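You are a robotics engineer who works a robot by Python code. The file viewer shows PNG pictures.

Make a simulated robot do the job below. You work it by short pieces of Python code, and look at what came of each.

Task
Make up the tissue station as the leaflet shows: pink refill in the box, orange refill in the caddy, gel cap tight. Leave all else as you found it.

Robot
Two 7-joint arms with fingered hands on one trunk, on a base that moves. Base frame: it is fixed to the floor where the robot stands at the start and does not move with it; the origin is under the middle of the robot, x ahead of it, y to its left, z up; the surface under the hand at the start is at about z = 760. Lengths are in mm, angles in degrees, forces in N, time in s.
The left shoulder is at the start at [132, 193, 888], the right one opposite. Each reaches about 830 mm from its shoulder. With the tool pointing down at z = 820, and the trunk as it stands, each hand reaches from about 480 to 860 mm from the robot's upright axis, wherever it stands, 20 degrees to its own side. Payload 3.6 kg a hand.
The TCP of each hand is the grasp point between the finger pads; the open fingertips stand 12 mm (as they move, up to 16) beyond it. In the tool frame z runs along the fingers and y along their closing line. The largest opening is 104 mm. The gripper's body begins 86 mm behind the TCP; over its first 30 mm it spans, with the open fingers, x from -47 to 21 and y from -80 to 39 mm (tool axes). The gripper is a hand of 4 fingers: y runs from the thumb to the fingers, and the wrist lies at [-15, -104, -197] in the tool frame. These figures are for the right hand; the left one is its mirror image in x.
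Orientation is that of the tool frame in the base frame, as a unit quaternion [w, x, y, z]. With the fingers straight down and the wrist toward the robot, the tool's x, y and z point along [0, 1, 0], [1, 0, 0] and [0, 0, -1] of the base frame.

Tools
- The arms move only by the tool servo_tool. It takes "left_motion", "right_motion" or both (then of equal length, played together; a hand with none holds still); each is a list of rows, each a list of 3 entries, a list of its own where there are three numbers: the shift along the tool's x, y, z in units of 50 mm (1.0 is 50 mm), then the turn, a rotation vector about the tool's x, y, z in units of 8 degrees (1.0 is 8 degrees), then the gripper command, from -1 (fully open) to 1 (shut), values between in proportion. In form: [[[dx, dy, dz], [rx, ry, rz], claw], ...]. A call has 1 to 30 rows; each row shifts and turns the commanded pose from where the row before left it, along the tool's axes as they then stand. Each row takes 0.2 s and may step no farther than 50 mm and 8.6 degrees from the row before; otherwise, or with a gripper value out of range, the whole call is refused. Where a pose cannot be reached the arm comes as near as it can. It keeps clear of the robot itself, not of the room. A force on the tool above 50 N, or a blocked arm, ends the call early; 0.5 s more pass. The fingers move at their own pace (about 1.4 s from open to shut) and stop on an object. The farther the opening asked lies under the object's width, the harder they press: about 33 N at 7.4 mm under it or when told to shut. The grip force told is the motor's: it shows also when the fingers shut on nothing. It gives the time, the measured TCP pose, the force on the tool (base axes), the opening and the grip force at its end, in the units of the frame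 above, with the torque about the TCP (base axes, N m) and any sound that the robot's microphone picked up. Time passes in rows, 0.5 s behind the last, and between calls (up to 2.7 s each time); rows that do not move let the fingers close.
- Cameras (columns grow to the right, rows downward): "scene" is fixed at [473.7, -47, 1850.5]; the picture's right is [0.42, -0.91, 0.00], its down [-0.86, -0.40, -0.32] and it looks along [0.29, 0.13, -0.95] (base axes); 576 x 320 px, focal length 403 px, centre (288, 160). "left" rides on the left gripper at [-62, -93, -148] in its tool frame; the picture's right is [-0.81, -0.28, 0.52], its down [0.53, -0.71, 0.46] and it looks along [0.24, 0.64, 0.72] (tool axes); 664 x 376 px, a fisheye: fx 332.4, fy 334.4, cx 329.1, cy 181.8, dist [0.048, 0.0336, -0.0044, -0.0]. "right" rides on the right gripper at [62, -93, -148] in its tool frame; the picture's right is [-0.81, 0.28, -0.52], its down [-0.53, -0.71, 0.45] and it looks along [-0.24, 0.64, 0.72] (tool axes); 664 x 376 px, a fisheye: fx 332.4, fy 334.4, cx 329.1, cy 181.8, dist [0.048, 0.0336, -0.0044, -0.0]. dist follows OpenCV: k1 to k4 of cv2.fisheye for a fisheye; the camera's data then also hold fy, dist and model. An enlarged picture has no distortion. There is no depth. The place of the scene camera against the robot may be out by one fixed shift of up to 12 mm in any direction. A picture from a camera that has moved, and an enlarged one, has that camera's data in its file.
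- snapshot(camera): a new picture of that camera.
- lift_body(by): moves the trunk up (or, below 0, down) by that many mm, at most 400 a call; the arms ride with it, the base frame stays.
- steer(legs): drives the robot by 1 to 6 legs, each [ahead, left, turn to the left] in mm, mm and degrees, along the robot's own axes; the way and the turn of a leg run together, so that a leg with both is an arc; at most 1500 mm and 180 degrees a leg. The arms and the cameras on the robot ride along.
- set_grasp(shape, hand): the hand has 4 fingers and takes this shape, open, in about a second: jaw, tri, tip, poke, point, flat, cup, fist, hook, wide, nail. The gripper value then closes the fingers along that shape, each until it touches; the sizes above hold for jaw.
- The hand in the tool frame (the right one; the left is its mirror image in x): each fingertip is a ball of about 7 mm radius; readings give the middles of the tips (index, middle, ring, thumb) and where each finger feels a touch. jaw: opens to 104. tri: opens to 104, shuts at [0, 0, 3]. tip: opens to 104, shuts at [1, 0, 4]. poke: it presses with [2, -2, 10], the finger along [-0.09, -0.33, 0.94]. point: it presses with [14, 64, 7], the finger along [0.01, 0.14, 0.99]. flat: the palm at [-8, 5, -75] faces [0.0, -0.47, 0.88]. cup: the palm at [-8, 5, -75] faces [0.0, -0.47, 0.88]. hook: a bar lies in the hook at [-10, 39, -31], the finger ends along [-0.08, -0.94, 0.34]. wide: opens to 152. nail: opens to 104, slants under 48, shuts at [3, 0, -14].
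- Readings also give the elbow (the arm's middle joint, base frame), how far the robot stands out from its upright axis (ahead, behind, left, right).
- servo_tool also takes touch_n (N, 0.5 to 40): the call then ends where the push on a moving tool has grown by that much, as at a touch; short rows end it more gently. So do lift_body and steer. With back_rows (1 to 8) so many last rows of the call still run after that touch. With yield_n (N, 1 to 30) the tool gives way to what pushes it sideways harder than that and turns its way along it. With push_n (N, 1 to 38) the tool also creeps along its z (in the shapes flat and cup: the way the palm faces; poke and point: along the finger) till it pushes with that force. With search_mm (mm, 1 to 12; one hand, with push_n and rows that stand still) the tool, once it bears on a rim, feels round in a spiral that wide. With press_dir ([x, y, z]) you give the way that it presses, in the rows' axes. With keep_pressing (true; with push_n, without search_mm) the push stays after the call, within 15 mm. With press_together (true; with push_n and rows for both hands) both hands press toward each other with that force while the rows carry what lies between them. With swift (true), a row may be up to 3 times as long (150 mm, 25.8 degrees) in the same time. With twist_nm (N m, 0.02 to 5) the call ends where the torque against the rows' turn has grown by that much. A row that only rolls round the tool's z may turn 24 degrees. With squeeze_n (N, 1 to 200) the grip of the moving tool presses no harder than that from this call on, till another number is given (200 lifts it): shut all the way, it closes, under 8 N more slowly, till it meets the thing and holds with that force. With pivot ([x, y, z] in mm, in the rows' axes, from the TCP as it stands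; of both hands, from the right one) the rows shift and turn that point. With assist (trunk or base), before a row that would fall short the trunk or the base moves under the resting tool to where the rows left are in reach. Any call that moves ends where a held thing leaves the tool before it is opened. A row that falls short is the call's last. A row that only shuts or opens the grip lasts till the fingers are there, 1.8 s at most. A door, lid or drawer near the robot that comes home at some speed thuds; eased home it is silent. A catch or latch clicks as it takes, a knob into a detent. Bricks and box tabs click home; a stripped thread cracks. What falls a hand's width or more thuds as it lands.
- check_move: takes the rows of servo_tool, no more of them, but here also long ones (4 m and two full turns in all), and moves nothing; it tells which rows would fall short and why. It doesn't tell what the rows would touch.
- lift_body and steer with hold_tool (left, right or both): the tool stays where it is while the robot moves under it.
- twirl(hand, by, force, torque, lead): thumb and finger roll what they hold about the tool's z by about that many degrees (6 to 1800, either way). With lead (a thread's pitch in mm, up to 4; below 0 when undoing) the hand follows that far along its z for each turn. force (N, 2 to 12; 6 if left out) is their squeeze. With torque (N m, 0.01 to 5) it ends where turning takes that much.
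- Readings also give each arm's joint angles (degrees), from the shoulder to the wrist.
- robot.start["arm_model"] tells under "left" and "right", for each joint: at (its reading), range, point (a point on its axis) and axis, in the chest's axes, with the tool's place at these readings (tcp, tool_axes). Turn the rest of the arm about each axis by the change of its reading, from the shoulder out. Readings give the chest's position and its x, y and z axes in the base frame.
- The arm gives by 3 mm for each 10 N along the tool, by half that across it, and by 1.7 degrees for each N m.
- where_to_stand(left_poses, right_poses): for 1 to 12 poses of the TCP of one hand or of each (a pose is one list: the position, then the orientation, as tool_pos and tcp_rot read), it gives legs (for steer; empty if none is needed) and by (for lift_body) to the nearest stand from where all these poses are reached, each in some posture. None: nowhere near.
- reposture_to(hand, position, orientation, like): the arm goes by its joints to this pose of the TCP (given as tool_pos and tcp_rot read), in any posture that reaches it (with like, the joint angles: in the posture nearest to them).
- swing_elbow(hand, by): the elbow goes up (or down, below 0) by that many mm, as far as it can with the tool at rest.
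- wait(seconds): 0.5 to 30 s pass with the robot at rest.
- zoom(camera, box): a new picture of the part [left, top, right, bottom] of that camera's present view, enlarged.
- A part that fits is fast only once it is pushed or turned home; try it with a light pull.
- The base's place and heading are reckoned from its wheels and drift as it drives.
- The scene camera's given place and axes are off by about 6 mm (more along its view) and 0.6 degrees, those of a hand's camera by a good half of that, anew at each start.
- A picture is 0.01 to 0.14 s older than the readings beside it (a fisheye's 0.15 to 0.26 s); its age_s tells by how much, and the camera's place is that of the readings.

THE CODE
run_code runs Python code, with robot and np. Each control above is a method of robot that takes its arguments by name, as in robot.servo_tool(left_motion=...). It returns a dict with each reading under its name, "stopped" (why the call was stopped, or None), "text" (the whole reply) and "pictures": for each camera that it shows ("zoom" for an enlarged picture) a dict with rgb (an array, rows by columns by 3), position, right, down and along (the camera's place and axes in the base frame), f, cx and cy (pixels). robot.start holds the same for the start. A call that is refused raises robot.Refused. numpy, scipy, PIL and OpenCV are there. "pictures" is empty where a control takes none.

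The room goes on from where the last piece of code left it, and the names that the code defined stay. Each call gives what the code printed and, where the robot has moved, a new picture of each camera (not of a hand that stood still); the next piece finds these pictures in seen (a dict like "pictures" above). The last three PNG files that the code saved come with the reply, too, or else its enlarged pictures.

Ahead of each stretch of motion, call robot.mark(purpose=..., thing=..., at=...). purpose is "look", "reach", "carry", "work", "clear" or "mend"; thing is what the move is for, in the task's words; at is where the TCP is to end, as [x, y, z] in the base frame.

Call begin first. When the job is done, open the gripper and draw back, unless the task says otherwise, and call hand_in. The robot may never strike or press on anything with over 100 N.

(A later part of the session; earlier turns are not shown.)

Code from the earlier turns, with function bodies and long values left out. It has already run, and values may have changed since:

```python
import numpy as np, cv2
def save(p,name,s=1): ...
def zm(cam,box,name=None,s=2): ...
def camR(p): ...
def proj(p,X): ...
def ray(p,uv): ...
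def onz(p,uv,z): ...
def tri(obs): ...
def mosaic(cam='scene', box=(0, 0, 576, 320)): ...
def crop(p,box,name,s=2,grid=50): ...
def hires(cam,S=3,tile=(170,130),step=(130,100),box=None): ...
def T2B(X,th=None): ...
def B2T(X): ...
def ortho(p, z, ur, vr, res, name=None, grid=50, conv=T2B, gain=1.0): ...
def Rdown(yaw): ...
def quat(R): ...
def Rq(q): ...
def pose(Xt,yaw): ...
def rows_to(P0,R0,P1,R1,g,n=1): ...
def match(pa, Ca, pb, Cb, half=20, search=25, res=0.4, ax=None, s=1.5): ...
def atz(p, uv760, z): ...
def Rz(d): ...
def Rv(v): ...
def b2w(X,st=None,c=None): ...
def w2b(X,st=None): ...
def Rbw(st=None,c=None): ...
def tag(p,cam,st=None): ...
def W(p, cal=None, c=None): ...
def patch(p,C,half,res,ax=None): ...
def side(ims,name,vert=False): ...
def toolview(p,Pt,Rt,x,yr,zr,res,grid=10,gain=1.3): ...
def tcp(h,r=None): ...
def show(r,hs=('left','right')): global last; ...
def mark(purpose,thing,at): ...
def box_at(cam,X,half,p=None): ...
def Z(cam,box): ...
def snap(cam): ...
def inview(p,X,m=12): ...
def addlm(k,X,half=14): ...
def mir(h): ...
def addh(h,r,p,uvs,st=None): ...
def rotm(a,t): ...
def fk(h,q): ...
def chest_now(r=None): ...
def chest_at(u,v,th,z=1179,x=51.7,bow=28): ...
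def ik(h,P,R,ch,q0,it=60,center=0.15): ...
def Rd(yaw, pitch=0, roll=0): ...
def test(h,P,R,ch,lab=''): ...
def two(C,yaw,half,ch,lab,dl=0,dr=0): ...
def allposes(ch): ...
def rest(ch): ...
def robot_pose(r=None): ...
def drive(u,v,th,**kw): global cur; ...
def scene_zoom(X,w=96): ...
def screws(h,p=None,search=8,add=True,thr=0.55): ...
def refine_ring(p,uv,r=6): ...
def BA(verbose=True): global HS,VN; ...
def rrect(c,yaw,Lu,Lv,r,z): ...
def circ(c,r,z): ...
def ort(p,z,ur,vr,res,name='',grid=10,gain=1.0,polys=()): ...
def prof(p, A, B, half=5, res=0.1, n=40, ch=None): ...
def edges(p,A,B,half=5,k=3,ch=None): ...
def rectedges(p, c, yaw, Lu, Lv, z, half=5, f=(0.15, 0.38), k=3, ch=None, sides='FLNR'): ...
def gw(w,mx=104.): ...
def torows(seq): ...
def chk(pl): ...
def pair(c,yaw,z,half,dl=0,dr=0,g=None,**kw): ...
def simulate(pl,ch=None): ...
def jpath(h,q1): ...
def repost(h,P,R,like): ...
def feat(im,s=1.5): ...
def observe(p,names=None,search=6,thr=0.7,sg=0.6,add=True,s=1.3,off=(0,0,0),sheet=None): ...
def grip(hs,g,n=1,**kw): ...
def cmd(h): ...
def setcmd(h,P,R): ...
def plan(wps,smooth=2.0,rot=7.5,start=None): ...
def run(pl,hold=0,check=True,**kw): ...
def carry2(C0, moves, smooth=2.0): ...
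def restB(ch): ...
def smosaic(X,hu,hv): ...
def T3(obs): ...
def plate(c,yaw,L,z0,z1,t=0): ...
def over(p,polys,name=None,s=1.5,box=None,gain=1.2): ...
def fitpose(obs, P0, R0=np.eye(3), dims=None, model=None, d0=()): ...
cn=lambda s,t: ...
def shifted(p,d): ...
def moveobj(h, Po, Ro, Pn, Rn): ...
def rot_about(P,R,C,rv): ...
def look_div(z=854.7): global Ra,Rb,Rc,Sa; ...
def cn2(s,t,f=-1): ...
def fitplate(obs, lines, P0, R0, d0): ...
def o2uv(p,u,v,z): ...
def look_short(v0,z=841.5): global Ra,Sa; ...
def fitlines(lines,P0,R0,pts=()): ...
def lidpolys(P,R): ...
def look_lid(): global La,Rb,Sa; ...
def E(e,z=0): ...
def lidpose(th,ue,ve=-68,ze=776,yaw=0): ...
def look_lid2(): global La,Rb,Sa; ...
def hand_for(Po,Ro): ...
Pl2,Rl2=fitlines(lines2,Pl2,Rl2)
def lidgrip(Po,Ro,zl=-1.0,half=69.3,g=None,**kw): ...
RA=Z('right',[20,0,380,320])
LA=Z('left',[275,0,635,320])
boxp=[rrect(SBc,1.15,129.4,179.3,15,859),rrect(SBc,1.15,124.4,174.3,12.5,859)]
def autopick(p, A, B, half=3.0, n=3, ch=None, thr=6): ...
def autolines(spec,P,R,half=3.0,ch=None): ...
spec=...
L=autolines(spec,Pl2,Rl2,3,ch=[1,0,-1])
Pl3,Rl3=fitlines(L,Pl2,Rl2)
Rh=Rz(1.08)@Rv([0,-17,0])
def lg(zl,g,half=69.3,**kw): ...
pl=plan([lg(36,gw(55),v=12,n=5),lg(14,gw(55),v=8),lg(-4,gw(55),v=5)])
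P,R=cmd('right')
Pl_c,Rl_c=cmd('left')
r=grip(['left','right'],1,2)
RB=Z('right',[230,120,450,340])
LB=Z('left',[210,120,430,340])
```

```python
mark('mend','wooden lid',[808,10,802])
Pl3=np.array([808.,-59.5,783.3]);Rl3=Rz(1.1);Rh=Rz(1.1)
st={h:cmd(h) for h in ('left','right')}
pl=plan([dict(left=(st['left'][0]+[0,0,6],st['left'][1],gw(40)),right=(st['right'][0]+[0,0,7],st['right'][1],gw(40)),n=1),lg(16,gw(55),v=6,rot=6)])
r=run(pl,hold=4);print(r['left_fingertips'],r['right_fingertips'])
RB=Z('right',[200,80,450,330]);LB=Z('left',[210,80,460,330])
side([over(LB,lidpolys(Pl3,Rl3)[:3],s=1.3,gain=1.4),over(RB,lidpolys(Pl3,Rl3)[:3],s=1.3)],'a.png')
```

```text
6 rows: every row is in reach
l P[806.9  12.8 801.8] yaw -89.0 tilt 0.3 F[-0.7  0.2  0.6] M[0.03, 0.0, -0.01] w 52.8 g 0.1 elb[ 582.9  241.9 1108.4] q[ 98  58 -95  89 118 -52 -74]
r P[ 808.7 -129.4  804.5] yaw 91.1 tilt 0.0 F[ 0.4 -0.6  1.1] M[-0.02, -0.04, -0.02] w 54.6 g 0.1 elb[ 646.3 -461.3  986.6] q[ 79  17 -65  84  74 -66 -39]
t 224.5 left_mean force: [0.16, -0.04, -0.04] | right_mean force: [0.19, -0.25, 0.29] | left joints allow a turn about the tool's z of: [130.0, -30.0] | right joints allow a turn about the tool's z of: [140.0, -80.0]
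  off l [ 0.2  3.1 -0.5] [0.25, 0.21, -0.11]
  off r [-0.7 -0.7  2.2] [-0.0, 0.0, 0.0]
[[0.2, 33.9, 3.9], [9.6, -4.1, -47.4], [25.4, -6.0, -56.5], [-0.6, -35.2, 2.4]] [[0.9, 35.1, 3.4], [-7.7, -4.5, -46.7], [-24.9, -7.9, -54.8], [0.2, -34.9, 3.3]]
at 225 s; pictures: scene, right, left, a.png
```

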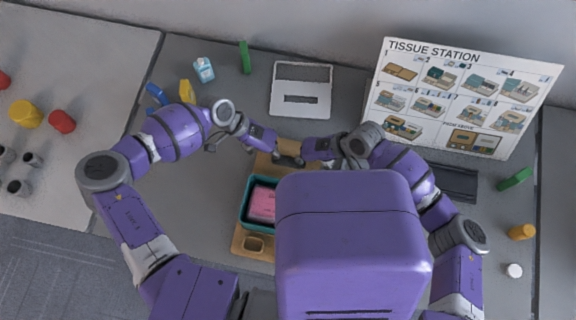

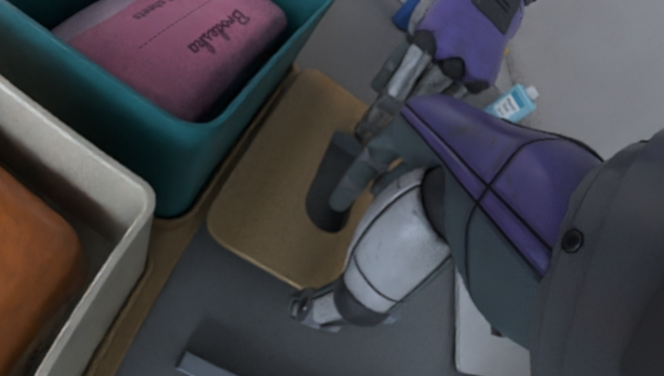

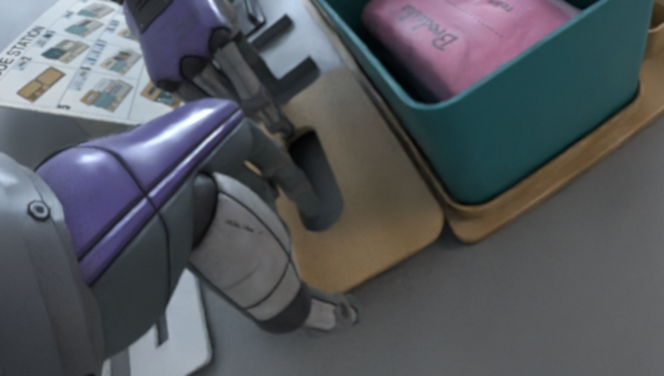

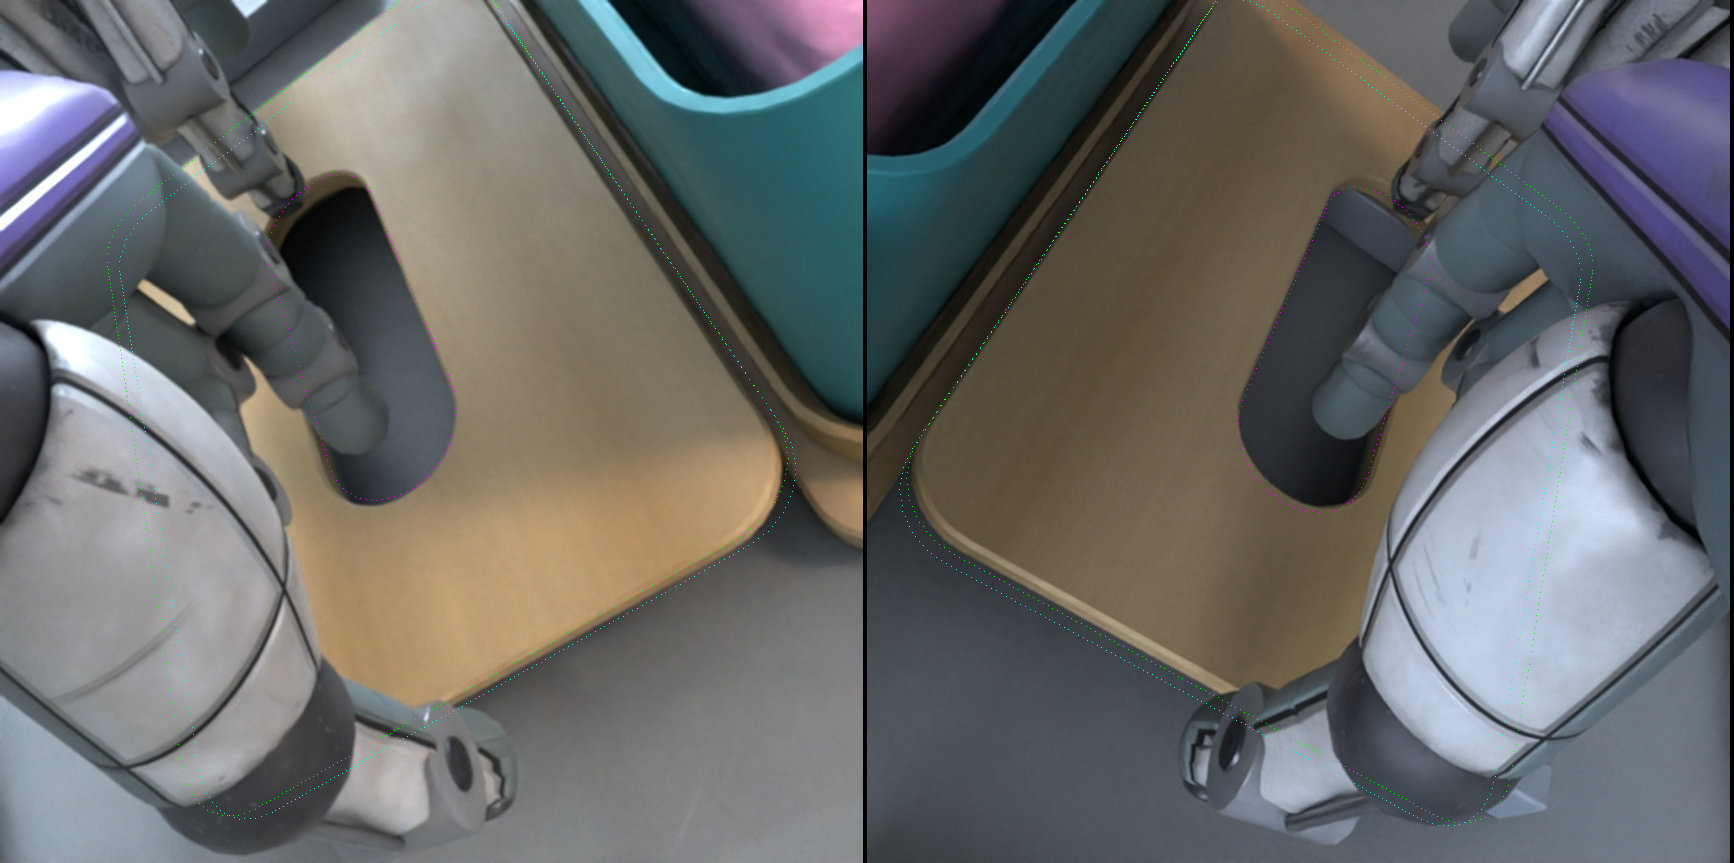

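```python
def lidpolys(P,R): return [rrect([0,0],0,129.6,179.4,15,-0.8)@R.T+P,rrect([0,0],0,32.5,97.5,16,0)@R.T+P,rrect([0,0],0,129.6,179.4,15,-5)@R.T+P,rrect([0,0],0,123,172,12,-8)@R.T+P]
spec=[(RB,[-40,89.7,-.8],[-15,89.7,-.8],2),(RB,[-16.2,-28,0],[-16.2,28,0],3),(RB,[-64.8,-70,-.8],[-64.8,30,-.8],4),
      (LB,[-30,-89.7,-.8],[-5,-89.7,-.8],2),(LB,[-16.2,-28,0],[-16.2,28,0],3),(LB,[-64.8,-30,-.8],[-64.8,70,-.8],4),
      (RB,[-3,-48.5,0],[3,-48.5,0],1),(LB,[-3,48.5,0],[3,48.5,0],1),(RB,[-45,-89.7,-4.2],[0,-89.7,-4.2],3),(LB,[-45,89.7,-4.2],[0,89.7,-4.2],3)]
L=autolines(spec,Pl3+[0,1,0],Rl3,2.5,ch=[1,0,-1]);Pl4,Rl4=fitlines(L,Pl3,Rl3)
k=1/1.3
for uv in [(1322,222),(1392,268)]: print('rail foot',onz(W(RB),((uv[0]-867)*k,uv[1]*k),761))
for uv in [(1338,192),(1410,232)]: print('rail top',onz(W(RB),((uv[0]-867)*k,uv[1]*k),775))
side([over(LB,lidpolys(Pl4,Rl4)[:3],s=2.4,gain=1.4,box=(200,100,560,580)),over(RB,lidpolys(Pl4,Rl4)[:3],s=2.4,gain=1.6,box=(130,100,490,580))],'a.png')
```

```text
pos [807.8 -58.3 784.7] zyx [1.12, 1.75, -0.01] res [-0.7 -0.6 -0.6  0.   0.1  0.2  0.4 -0.2  0.2  0.4  0.3  0.3  0.1 -0.2 -0.  -0.1 -0.3 -0.   0.2  0.4]
rail foot [797.7  -9.5 761. ]
rail foot [821.7  -8.2 761. ]
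rail top [794.7 -11.7 775. ]
rail top [817.7  -7.6 775. ]
at 225 s; pictures: a.png
```

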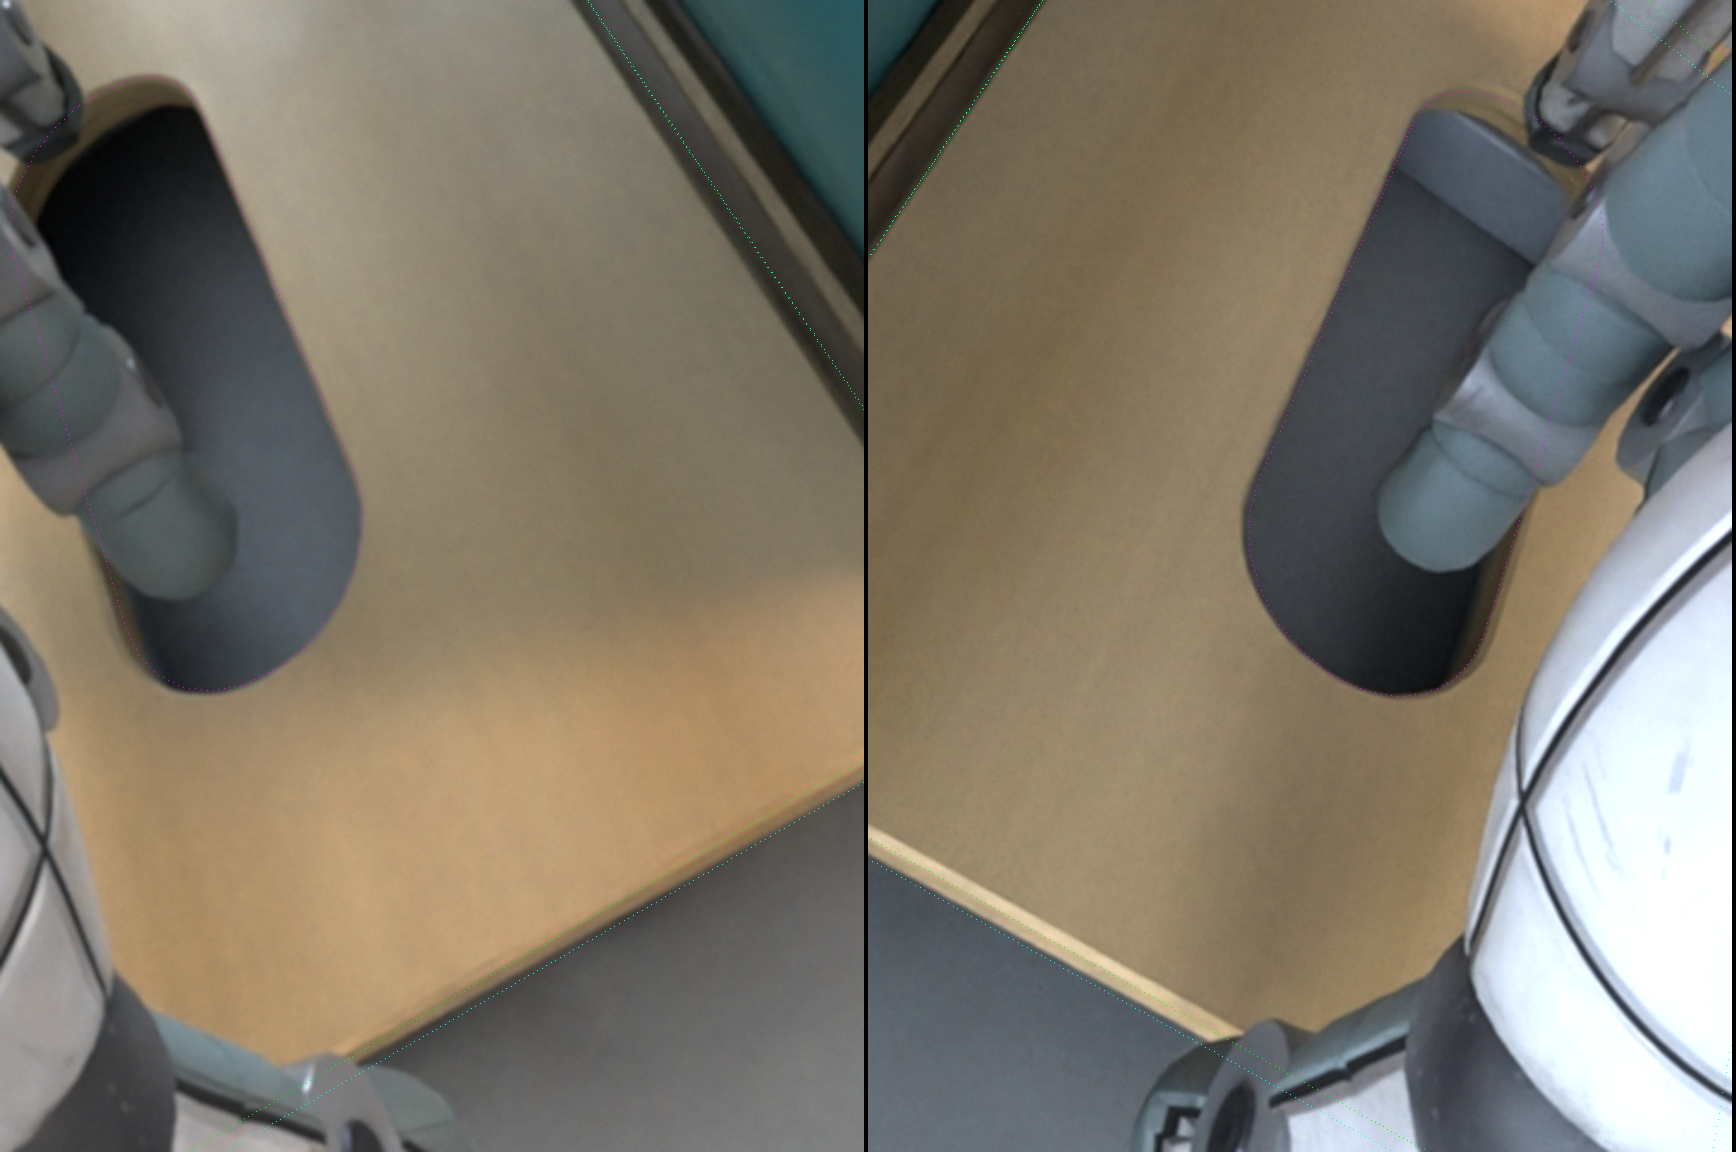

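```python
C=np.array([807.8,-58.3]);
def pr(c,yaw,z,g,dl=(0,0,0),dr=(0,0,0),half=69.3,**kw):
    p=pair(c,yaw,z,half,0,0,g,**kw)
    p['left']=(p['left'][0]+dl,)+p['left'][1:];p['right']=(p['right'][0]+dr,)+p['right'][1:];return p
mark('reach','wooden lid',[806.5,11,780.5])
r=run(plan([pr(C,1.1,780.5,gw(54),dl=(0.5,-2,0),dr=(0.3,0.3,-1.8),v=5)]),hold=2,touch_n=5);print(r['left_fingertips'],r['right_fingertips'])
```

```text
7 rows: every row is in reach
l P[806.6  11.2 779.3] yaw -89.0 tilt 0.3 F[-0.2 -0.2  0. ] M[-0.0, -0.02, -0.04] w 52.8 g 0.0 elb[ 588.7  233.8 1101.2] q[ 97  56 -97  86 119 -50 -77]
r P[ 809.7 -128.1  780.4] yaw 91.1 tilt 0.0 F[ 0.1 -0.1  0.7] M[0.02, 0.01, 0.0] w 54.6 g 0.0 elb[ 642.9 -454.4  982.5] q[ 77  16 -66  81  73 -63 -41]
t 226.7 left_mean force: [-0.03, -0.15, -0.4] | right_mean force: [-0.15, -0.13, -0.18] | left joints allow a turn about the tool's z of: [130.0, -30.0] | right joints allow a turn about the tool's z of: [150.0, -70.0]
  off l [-0.4  2.2 -1.2] [0.24, 0.09, -0.11]
  off r [ 0.2 -0.8  1.7] [-0.0, 0.0, 0.0]
[[0.2, 33.9, 3.9], [9.6, -4.1, -47.4], [25.4, -6.0, -56.5], [-0.6, -35.2, 2.4]] [[0.9, 35.1, 3.4], [-7.7, -4.5, -46.7], [-24.9, -7.9, -54.8], [0.2, -34.9, 3.3]]
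at 227 s; pictures: scene, right, left
```

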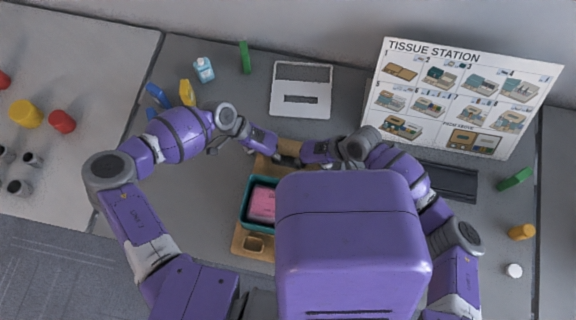

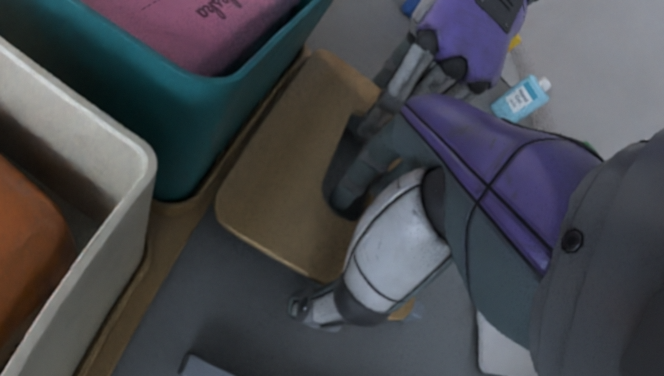

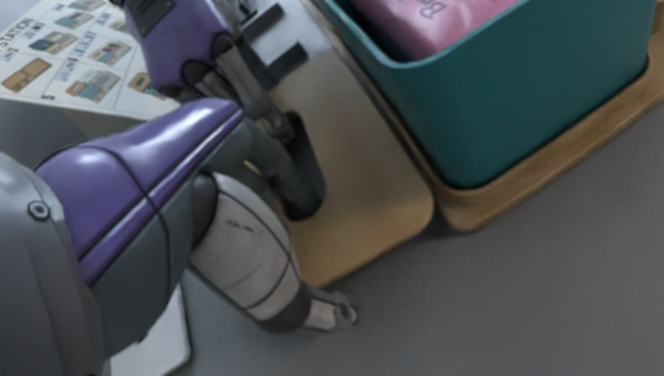

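```python
r=grip(['left','right'],1,1,squeeze_n=8)
r=grip(['left','right'],1,3)
```

```text
l P[807.    8.3 779. ] yaw -89.0 tilt 0.3 F[ 0.5 -2.  -1.4] M[-0.03, -0.04, -0.01] w 36.0 g 8.2 elb[ 588.7  233.8 1101.2] q[ 97  56 -97  87 119 -50 -77]
r P[ 809.5 -130.   778. ] yaw 91.1 tilt 0.1 F[ 0.  -4.4 -0.2] M[0.05, 0.01, 0.0] w 30.5 g 7.7 elb[ 640.3 -458.2  983.2] q[ 77  16 -65  81  73 -63 -42]
t 228.4 left_mean force: [0.17, -1.12, -0.17] | left_touch: [[0.6, 20.7, 4.1], -, -, [0.3, -18.2, -0.8]] | right_mean force: [0.21, -1.15, 0.29] | right_touch: [[0.9, 17.0, -10.9], -, -, [0.1, -23.2, -17.1]] | left joints allow a turn about the tool's z of: [130.0, -30.0] | right joints allow a turn about the tool's z of: [150.0, -70.0]
  tips [[-0.2, 24.7, 4.3], [8.4, -4.3, -53.1], [24.9, -7.1, -61.2], [0.5, -23.4, 1.8]]
  tips [[0.7, 13.4, 2.5], [-8.5, -3.7, -51.0], [-24.6, -7.7, -60.3], [0.3, -19.7, 1.0]]
l P[807.1   8.4 779. ] yaw -89.0 tilt 0.3 F[ 0.9 -4.2  0.3] M[-0.01, -0.04, 0.02] w 35.7 g 8.3 elb[ 588.7  233.8 1101.2] q[ 97  56 -97  87 119 -50 -77]
r P[ 809.5 -130.1  777.9] yaw 91.1 tilt 0.0 F[-0.3 -4.7 -0.5] M[0.07, 0.03, -0.06] w 27.8 g 8.3 elb[ 640.3 -458.2  983.2] q[ 77  16 -65  81  73 -63 -42]
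t 229.5 left_mean force: [1.5, -2.88, 0.14] | left_touch: [[0.5, 21.4, 3.6], -, -, [-0.2, -17.6, -0.8]] | right_mean force: [0.92, -4.27, -0.11] | right_touch: [[2.2, 17.4, -10.7], -, -, [0.9, -22.7, -17.5]] | left joints allow a turn about the tool's z of: [130.0, -30.0] | right joints allow a turn about the tool's z of: [150.0, -70.0]
  tips [[-0.2, 24.7, 4.3], [9.1, -2.0, -59.0], [25.4, -4.0, -65.8], [0.5, -23.4, 1.8]]
  tips [[0.7, 13.4, 2.5], [-7.7, -2.4, -58.5], [-25.4, -4.2, -65.3], [0.1, -19.1, 2.0]]
at 230 s; pictures: scene, right, left
```

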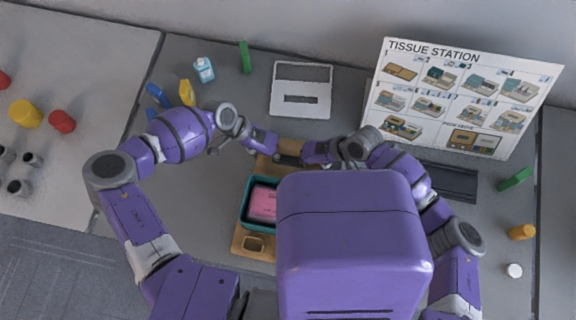

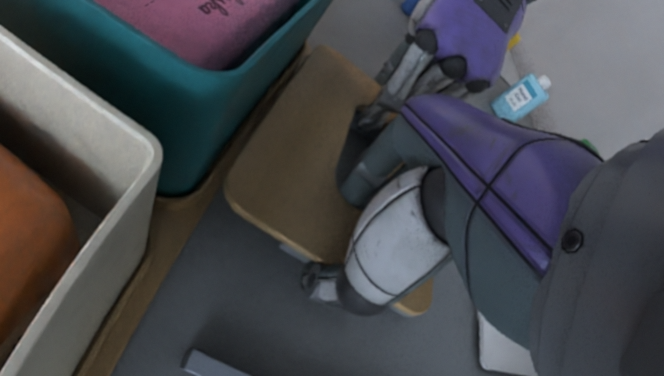

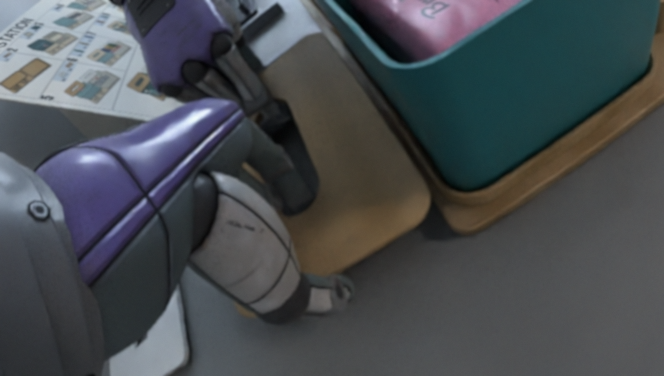

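```python
RB=Z('right',[190,20,510,340]);LB=Z('left',[170,20,490,340])
Pl5=Pl4+[0,-2,5];Rl5=Rv([-4,0,0])@Rz(1.1)
side([over(LB,lidpolys(Pl5,Rl5)[:3],s=1.4,gain=1.5),over(RB,lidpolys(Pl5,Rl5)[:3],s=1.4,gain=1.6)],'a.png')
```

```text
at 230 s; pictures: a.png
```

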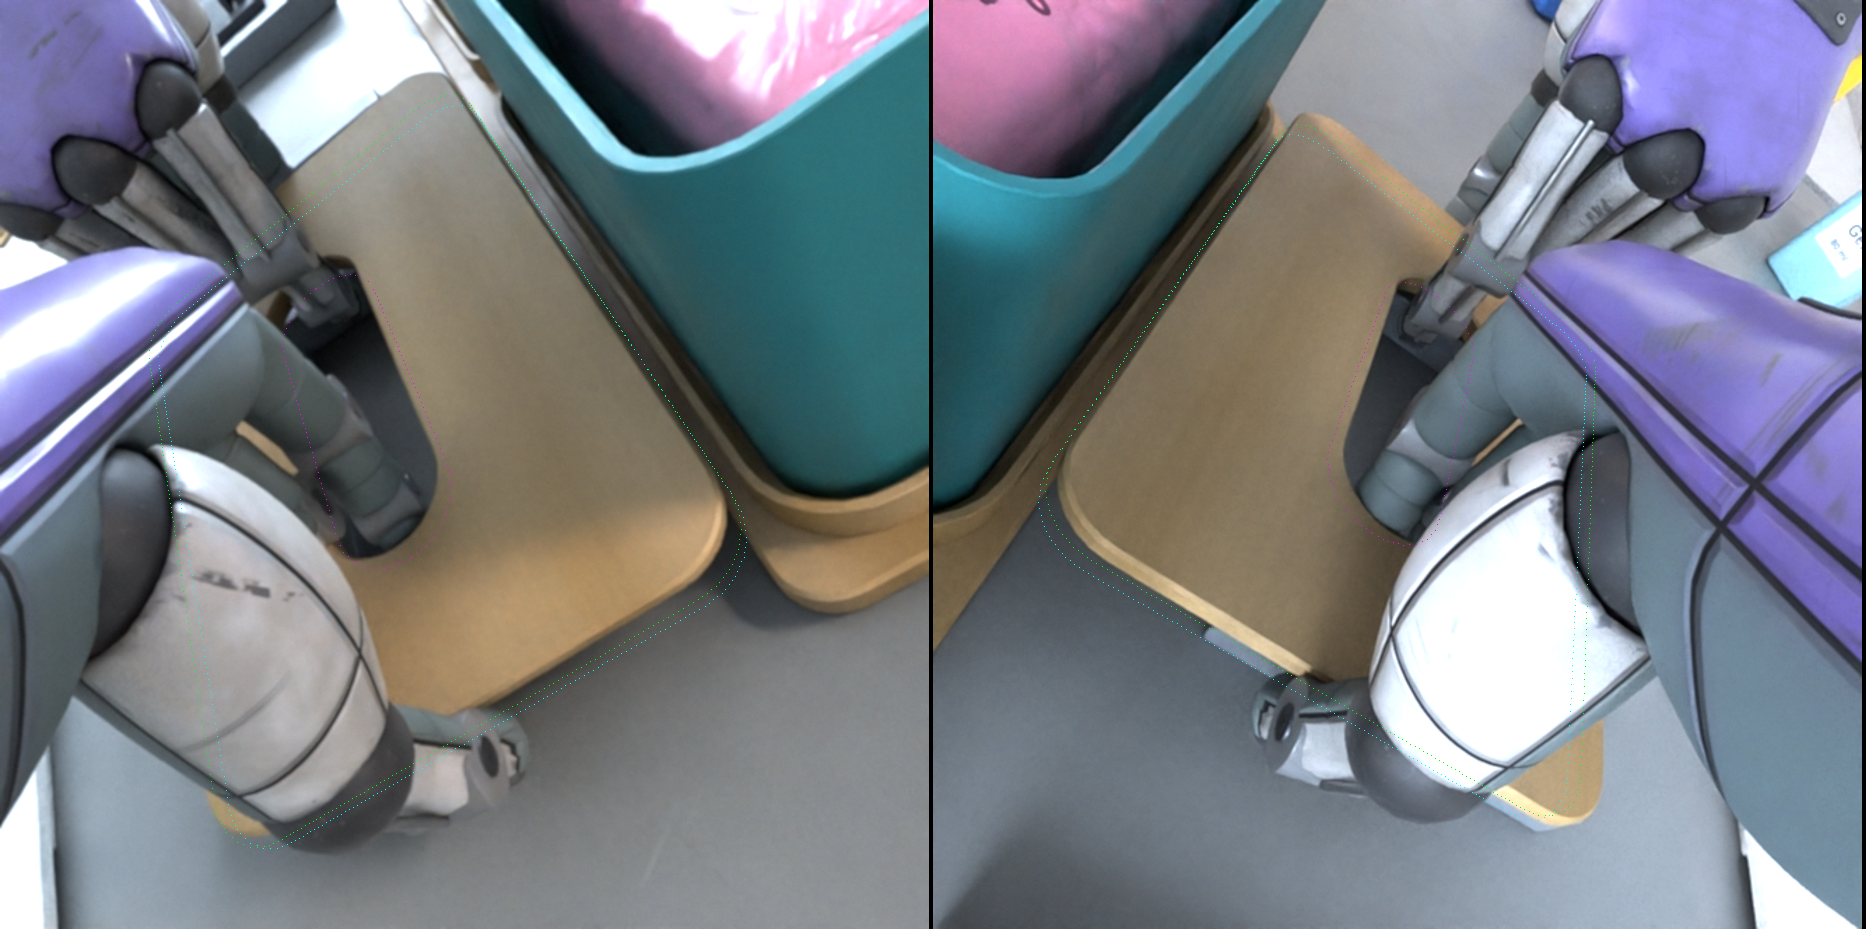

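```python
mark('carry','wooden lid',[813,10,806])
r=run(carry2(C,[([2,0,8],0,3),([6,0,26],0,5)]),hold=3);print(r['left_fingertips'],r['right_fingertips'])
RB=Z('right',[190,20,510,340]);LB=Z('left',[170,20,490,340])
Pl5=Pl4+[7,-3,26+10];Rl5=Rz(1.1)
side([over(LB,lidpolys(Pl5,Rl5)[:3],s=1.4,gain=1.5),over(RB,lidpolys(Pl5,Rl5)[:3],s=1.4,gain=1.6)],'a.png')
```

```text
9 rows: every row is in reach
l P[812.1  10.6 806.2] yaw -89.0 tilt 0.2 F[-0.6  0.8  0.6] M[-0.02, 0.01, -0.04] w 25.7 g 8.0 elb[ 586.2  238.2 1110.2] q[ 99  57 -95  88 119 -53 -75]
r P[ 814.6 -127.2  805.9] yaw 91.1 tilt 0.0 F[ 0.  -0.9 -0.6] M[0.06, -0.01, 0.0] w 25.6 g 7.5 elb[ 649.1 -454.8  990.9] q[ 79  16 -64  82  74 -66 -40]
t 232.0 left_mean force: [-0.47, 1.44, -0.5] | left_touch: [[-1.5, 20.7, -13.9], -, -, [-0.4, -21.3, -14.5]] | right_mean force: [0.32, -1.27, -0.89] | right_touch: [[2.2, 19.4, -13.6], -, -, [-0.1, -21.9, -18.2]] | left joints allow a turn about the tool's z of: [130.0, -30.0] | right joints allow a turn about the tool's z of: [140.0, -70.0]
  off l [-0.9  1.7 -0.3] [0.12, 0.1, -0.11]
  off r [-0.8  0.1  1.2] [-0.0, 0.0, 0.0]
[[0.0, 17.0, 2.5], [8.2, -2.0, -59.1], [25.4, -4.0, -65.8], [-0.4, -18.3, 1.7]] [[0.5, 14.2, 3.0], [-7.7, -2.4, -58.5], [-25.4, -4.2, -65.3], [1.4, -18.3, 2.2]]
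at 232 s; pictures: scene, right, left, a.png
```

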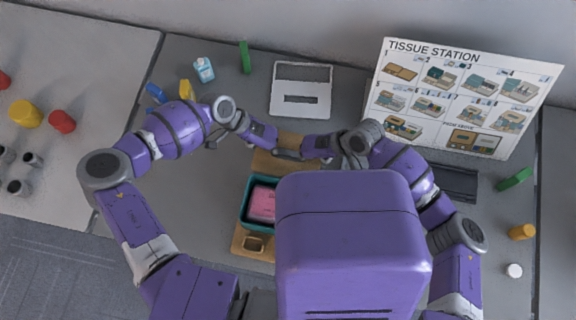

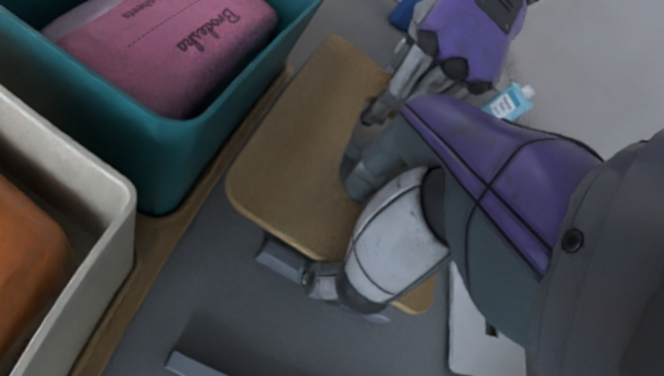

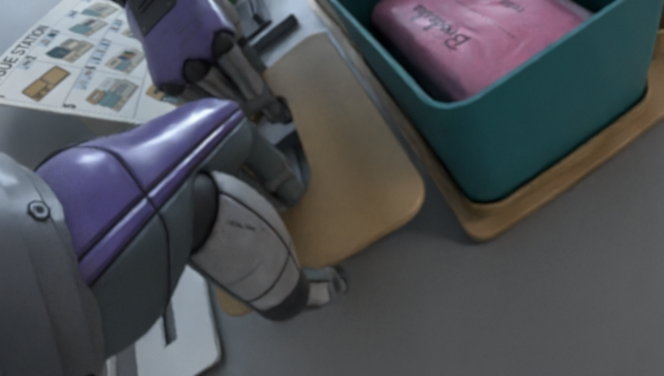

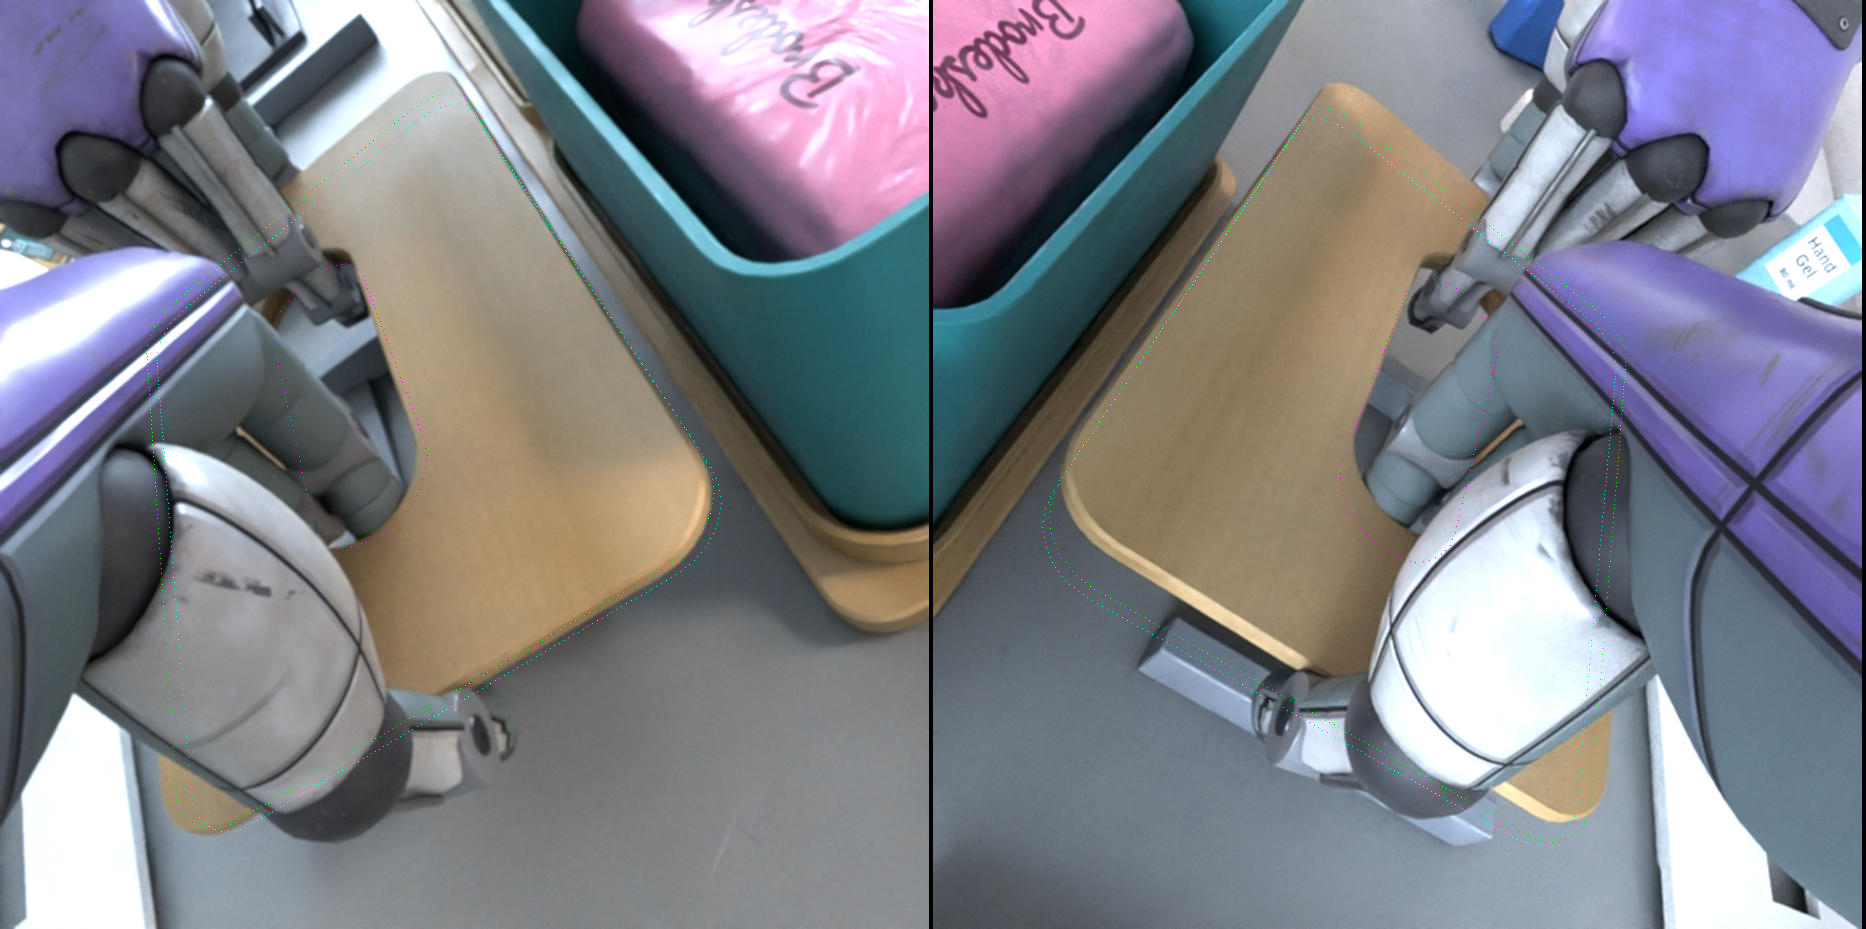

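```python
k=1/1.4
def pk(p,pts,e,off=0): return [(p,((x-off)*k,y*k),*e) for x,y in pts]
eRt=([-60,-89.7,-.8],[60,-89.7,-.8]);eLt=([-60,89.7,-.8],[60,89.7,-.8]);eNt=([-64.8,-80,-.8],[-64.8,80,-.8]);eFt=([64.8,-80,-.8],[64.8,80,-.8])
eRb=([-60,-89.7,-4.5],[60,-89.7,-4.5]);eLb=([-60,89.7,-4.5],[60,89.7,-4.5])
L=pk(LB,[(330,146),(390,97)],eRt)+pk(LB,[(500,150),(600,305),(680,430)],eNt)+pk(LB,[(500,672),(640,591)],eLb)+pk(LB,[(161,775)],eFt)
L+=pk(RB,[(1400,124),(1460,175)],eLt,933)+pk(RB,[(1280,150),(1180,287),(1100,397)],eNt,933)+pk(RB,[(1140,576),(1280,662),(1520,805)],eRb,933)+pk(RB,[(1610,730)],eFt,933)
Pl5,Rl5=fitlines(L,Pl5,Rl5)
def lidspec(pR,pL): return [(pR,[-45,89.7,-.8],[-15,89.7,-.8],2),(pR,[-16.2,-24,0],[-16.2,24,0],3),(pR,[-64.8,-70,-.8],[-64.8,70,-.8],5),(pR,[-45,-89.7,-4.2],[-8,-89.7,-4.2],3),(pR,[64.8,-73,-.8],[64.8,-66,-.8],1),
      (pL,[-45,-89.7,-.8],[-15,-89.7,-.8],2),(pL,[-16.2,-24,0],[-16.2,24,0],3),(pL,[-64.8,-70,-.8],[-64.8,70,-.8],5),(pL,[-45,89.7,-4.2],[-8,89.7,-4.2],3),(pL,[64.8,66,-.8],[64.8,73,-.8],1)]
Pl5,Rl5=fitlines(autolines(lidspec(RB,LB),Pl5,Rl5,2.0,ch=[1,0,-1]),Pl5,Rl5)
side([over(LB,lidpolys(Pl5,Rl5)[:3],s=1.4,gain=1.5),over(RB,lidpolys(Pl5,Rl5)[:3],s=1.4,gain=1.6)],'a.png')
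```

```text
pos [814.2 -58.5 827.4] zyx [0.22, 1.59, -0.9] res [ 0.1 -0.4  0.7  0.4  0.4  0.5  0.3 -0.4  0.1  0.  -0.2 -0.4 -0.5  0.  -0.  -0.8 -0.1]
pos [813.8 -58.4 827.8] zyx [0.42, 1.61, -0.65] res [-0.1 -0.2 -0.8 -1.  -1.  -0.1 -0.  -0.   0.  -0.1 -0.1 -0.1  0.2  0.2  0.  -0.2 -0.3 -0.3  0.6  0.7  0.7  0.6  0.6  0.1  0.1  0.1  0.1]
at 232 s; pictures: a.png
```

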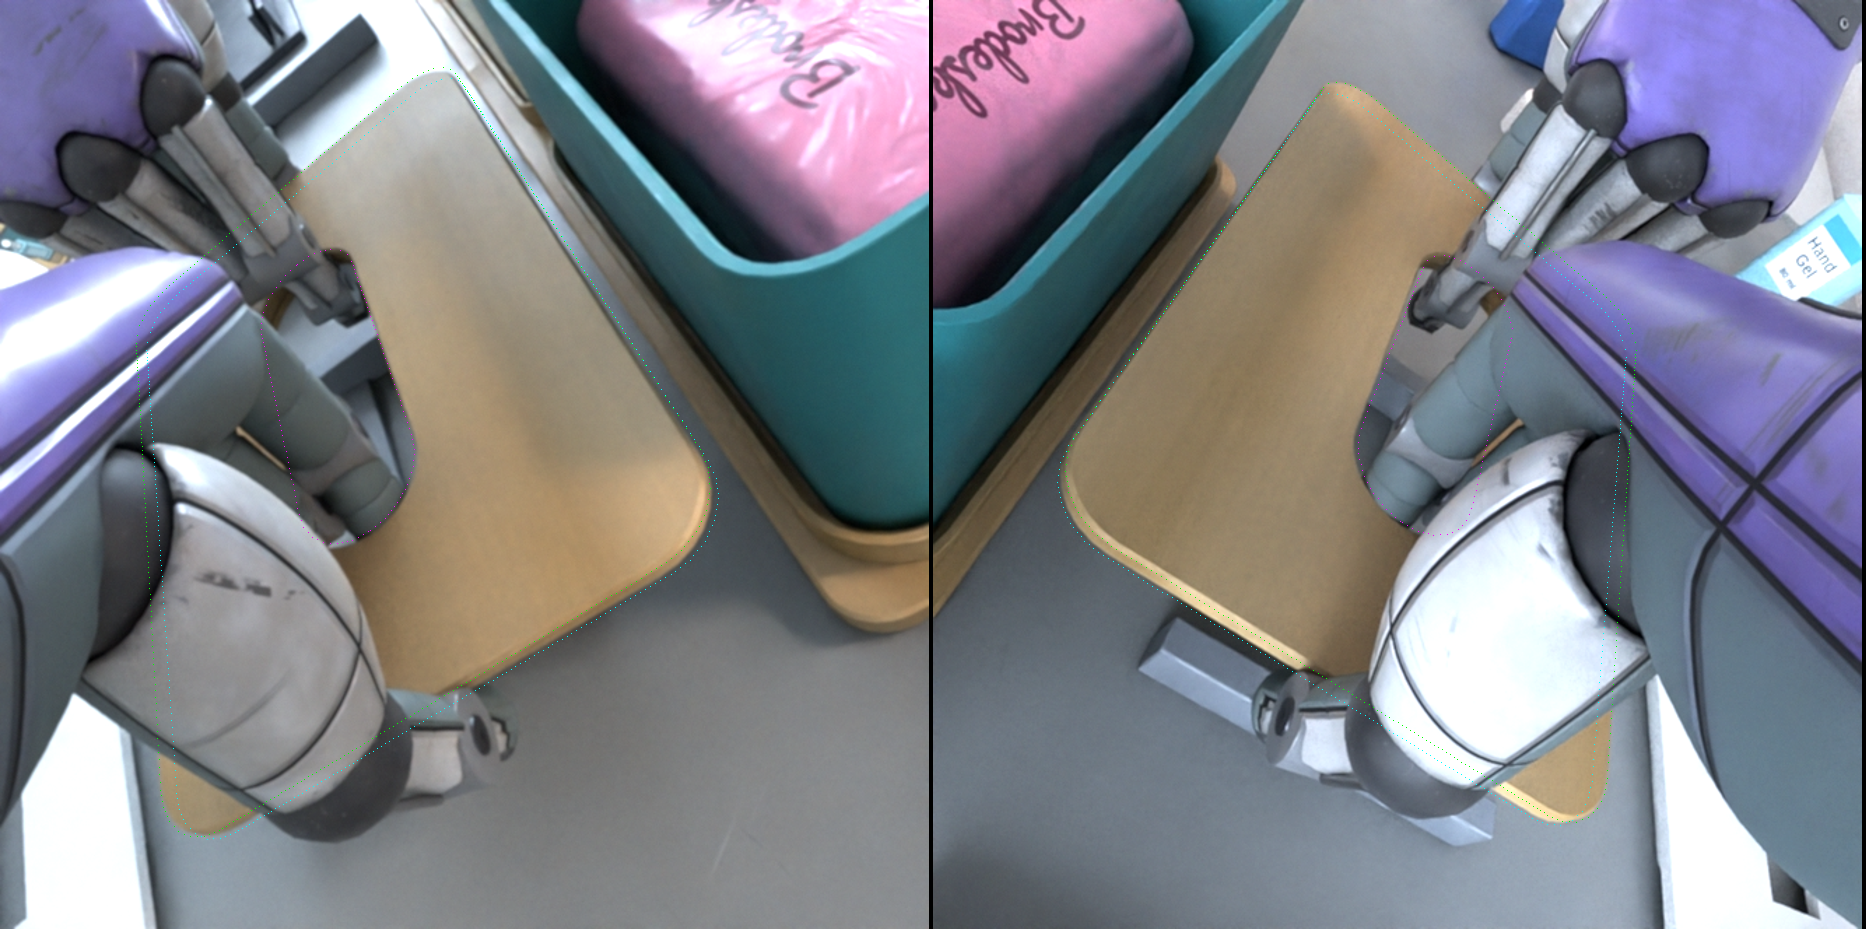

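```python
C=Pl5[:2].copy();d=np.array([668.9-C[0],-65.8-C[1],0])
pl=carry2(C,[([0,0,60],0.2,14),(d*0.3+[0,0,82],0.4,16),(d*0.85+[0,0,80],0.7,18),(d+[0,0,70],0.7,8)]);simulate(pl)
mark('carry','wooden lid',pl['left'][-1][0])
r=run(pl,hold=4);print(r['left_fingertips'],r['right_fingertips'])
RB=Z('right',[190,20,510,340]);LB=Z('left',[170,20,490,340])
Pl6=Pl5+d+[0,0,70];Rl6=Rz(0.7)@Rl5
Pl6,Rl6=fitlines(autolines(lidspec(RB,LB),Pl6,Rl6,3.0,ch=[1,0,-1]),Pl6,Rl6)
side([over(LB,lidpolys(Pl6,Rl6)[:2]+boxp,s=1.4,gain=1.5),over(RB,lidpolys(Pl6,Rl6)[:2]+boxp,s=1.4,gain=1.6)],'a.png')
```

```text
left least margin 16 lowest elbow 1108 end [ 85.  81. -76. 128. 104. -52. -53.]
right least margin 22 lowest elbow 995 end [ 81.  29. -72. 122.  67. -68.  -8.]
17 rows: every row is in reach
l P[667.4   2.2 875.9] yaw -88.2 tilt 0.2 F[-0.7  2.1 -0.2] M[-0.03, 0.01, 0.0] w 25.7 g 7.7 elb[ 477.5  294.4 1152.8] q[103  81 -95 128 106 -50 -54]
r P[ 671.1 -135.3  876.3] yaw 91.9 tilt 0.2 F[ 0.5 -1.4  0.3] M[0.06, 0.02, 0.02] w 25.6 g 8.4 elb[ 629.2 -508.3  994.3] q[ 77  27 -67 122  66 -72 -10]
t 236.3 left_mean force: [-0.46, 1.02, -0.43] | left_touch: [[-0.8, 21.2, -15.1], -, -, [0.4, -20.9, -16.6]] | right_mean force: [0.35, -0.84, -0.15] | right_touch: [[2.6, 19.5, -14.6], -, -, [-0.4, -20.7, -18.1]] | left joints allow a turn about the tool's z of: [180.0, -40.0] | right joints allow a turn about the tool's z of: [80.0, -190.0]
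  off l [ 0.1  0.6 -0.6] [0.02, 0.23, -0.0]
  off r [-0.3 -0.6  1.6] [0.02, 0.23, 0.11]
[[-0.2, 15.1, 3.0], [8.2, -2.0, -59.1], [25.4, -4.0, -65.8], [-0.4, -18.3, 1.7]] [[0.5, 14.2, 3.0], [-7.7, -2.4, -58.5], [-25.4, -4.2, -65.3], [1.4, -18.3, 2.2]]
pos [670.5 -66.  898.9] zyx [1.21, 1.47, -0.14] res [-0.5 -0.3 -0.5 -0.4 -0.5 -0.4 -0.5 -0.4  0.1  0.2  0.2  0.   0.8  0.9  0.6  0.9 -0.3  1.  -0.4  0.9 -0.1 -0.  -0.3  0. ]
at 236 s; pictures: scene, right, left, a.png
```

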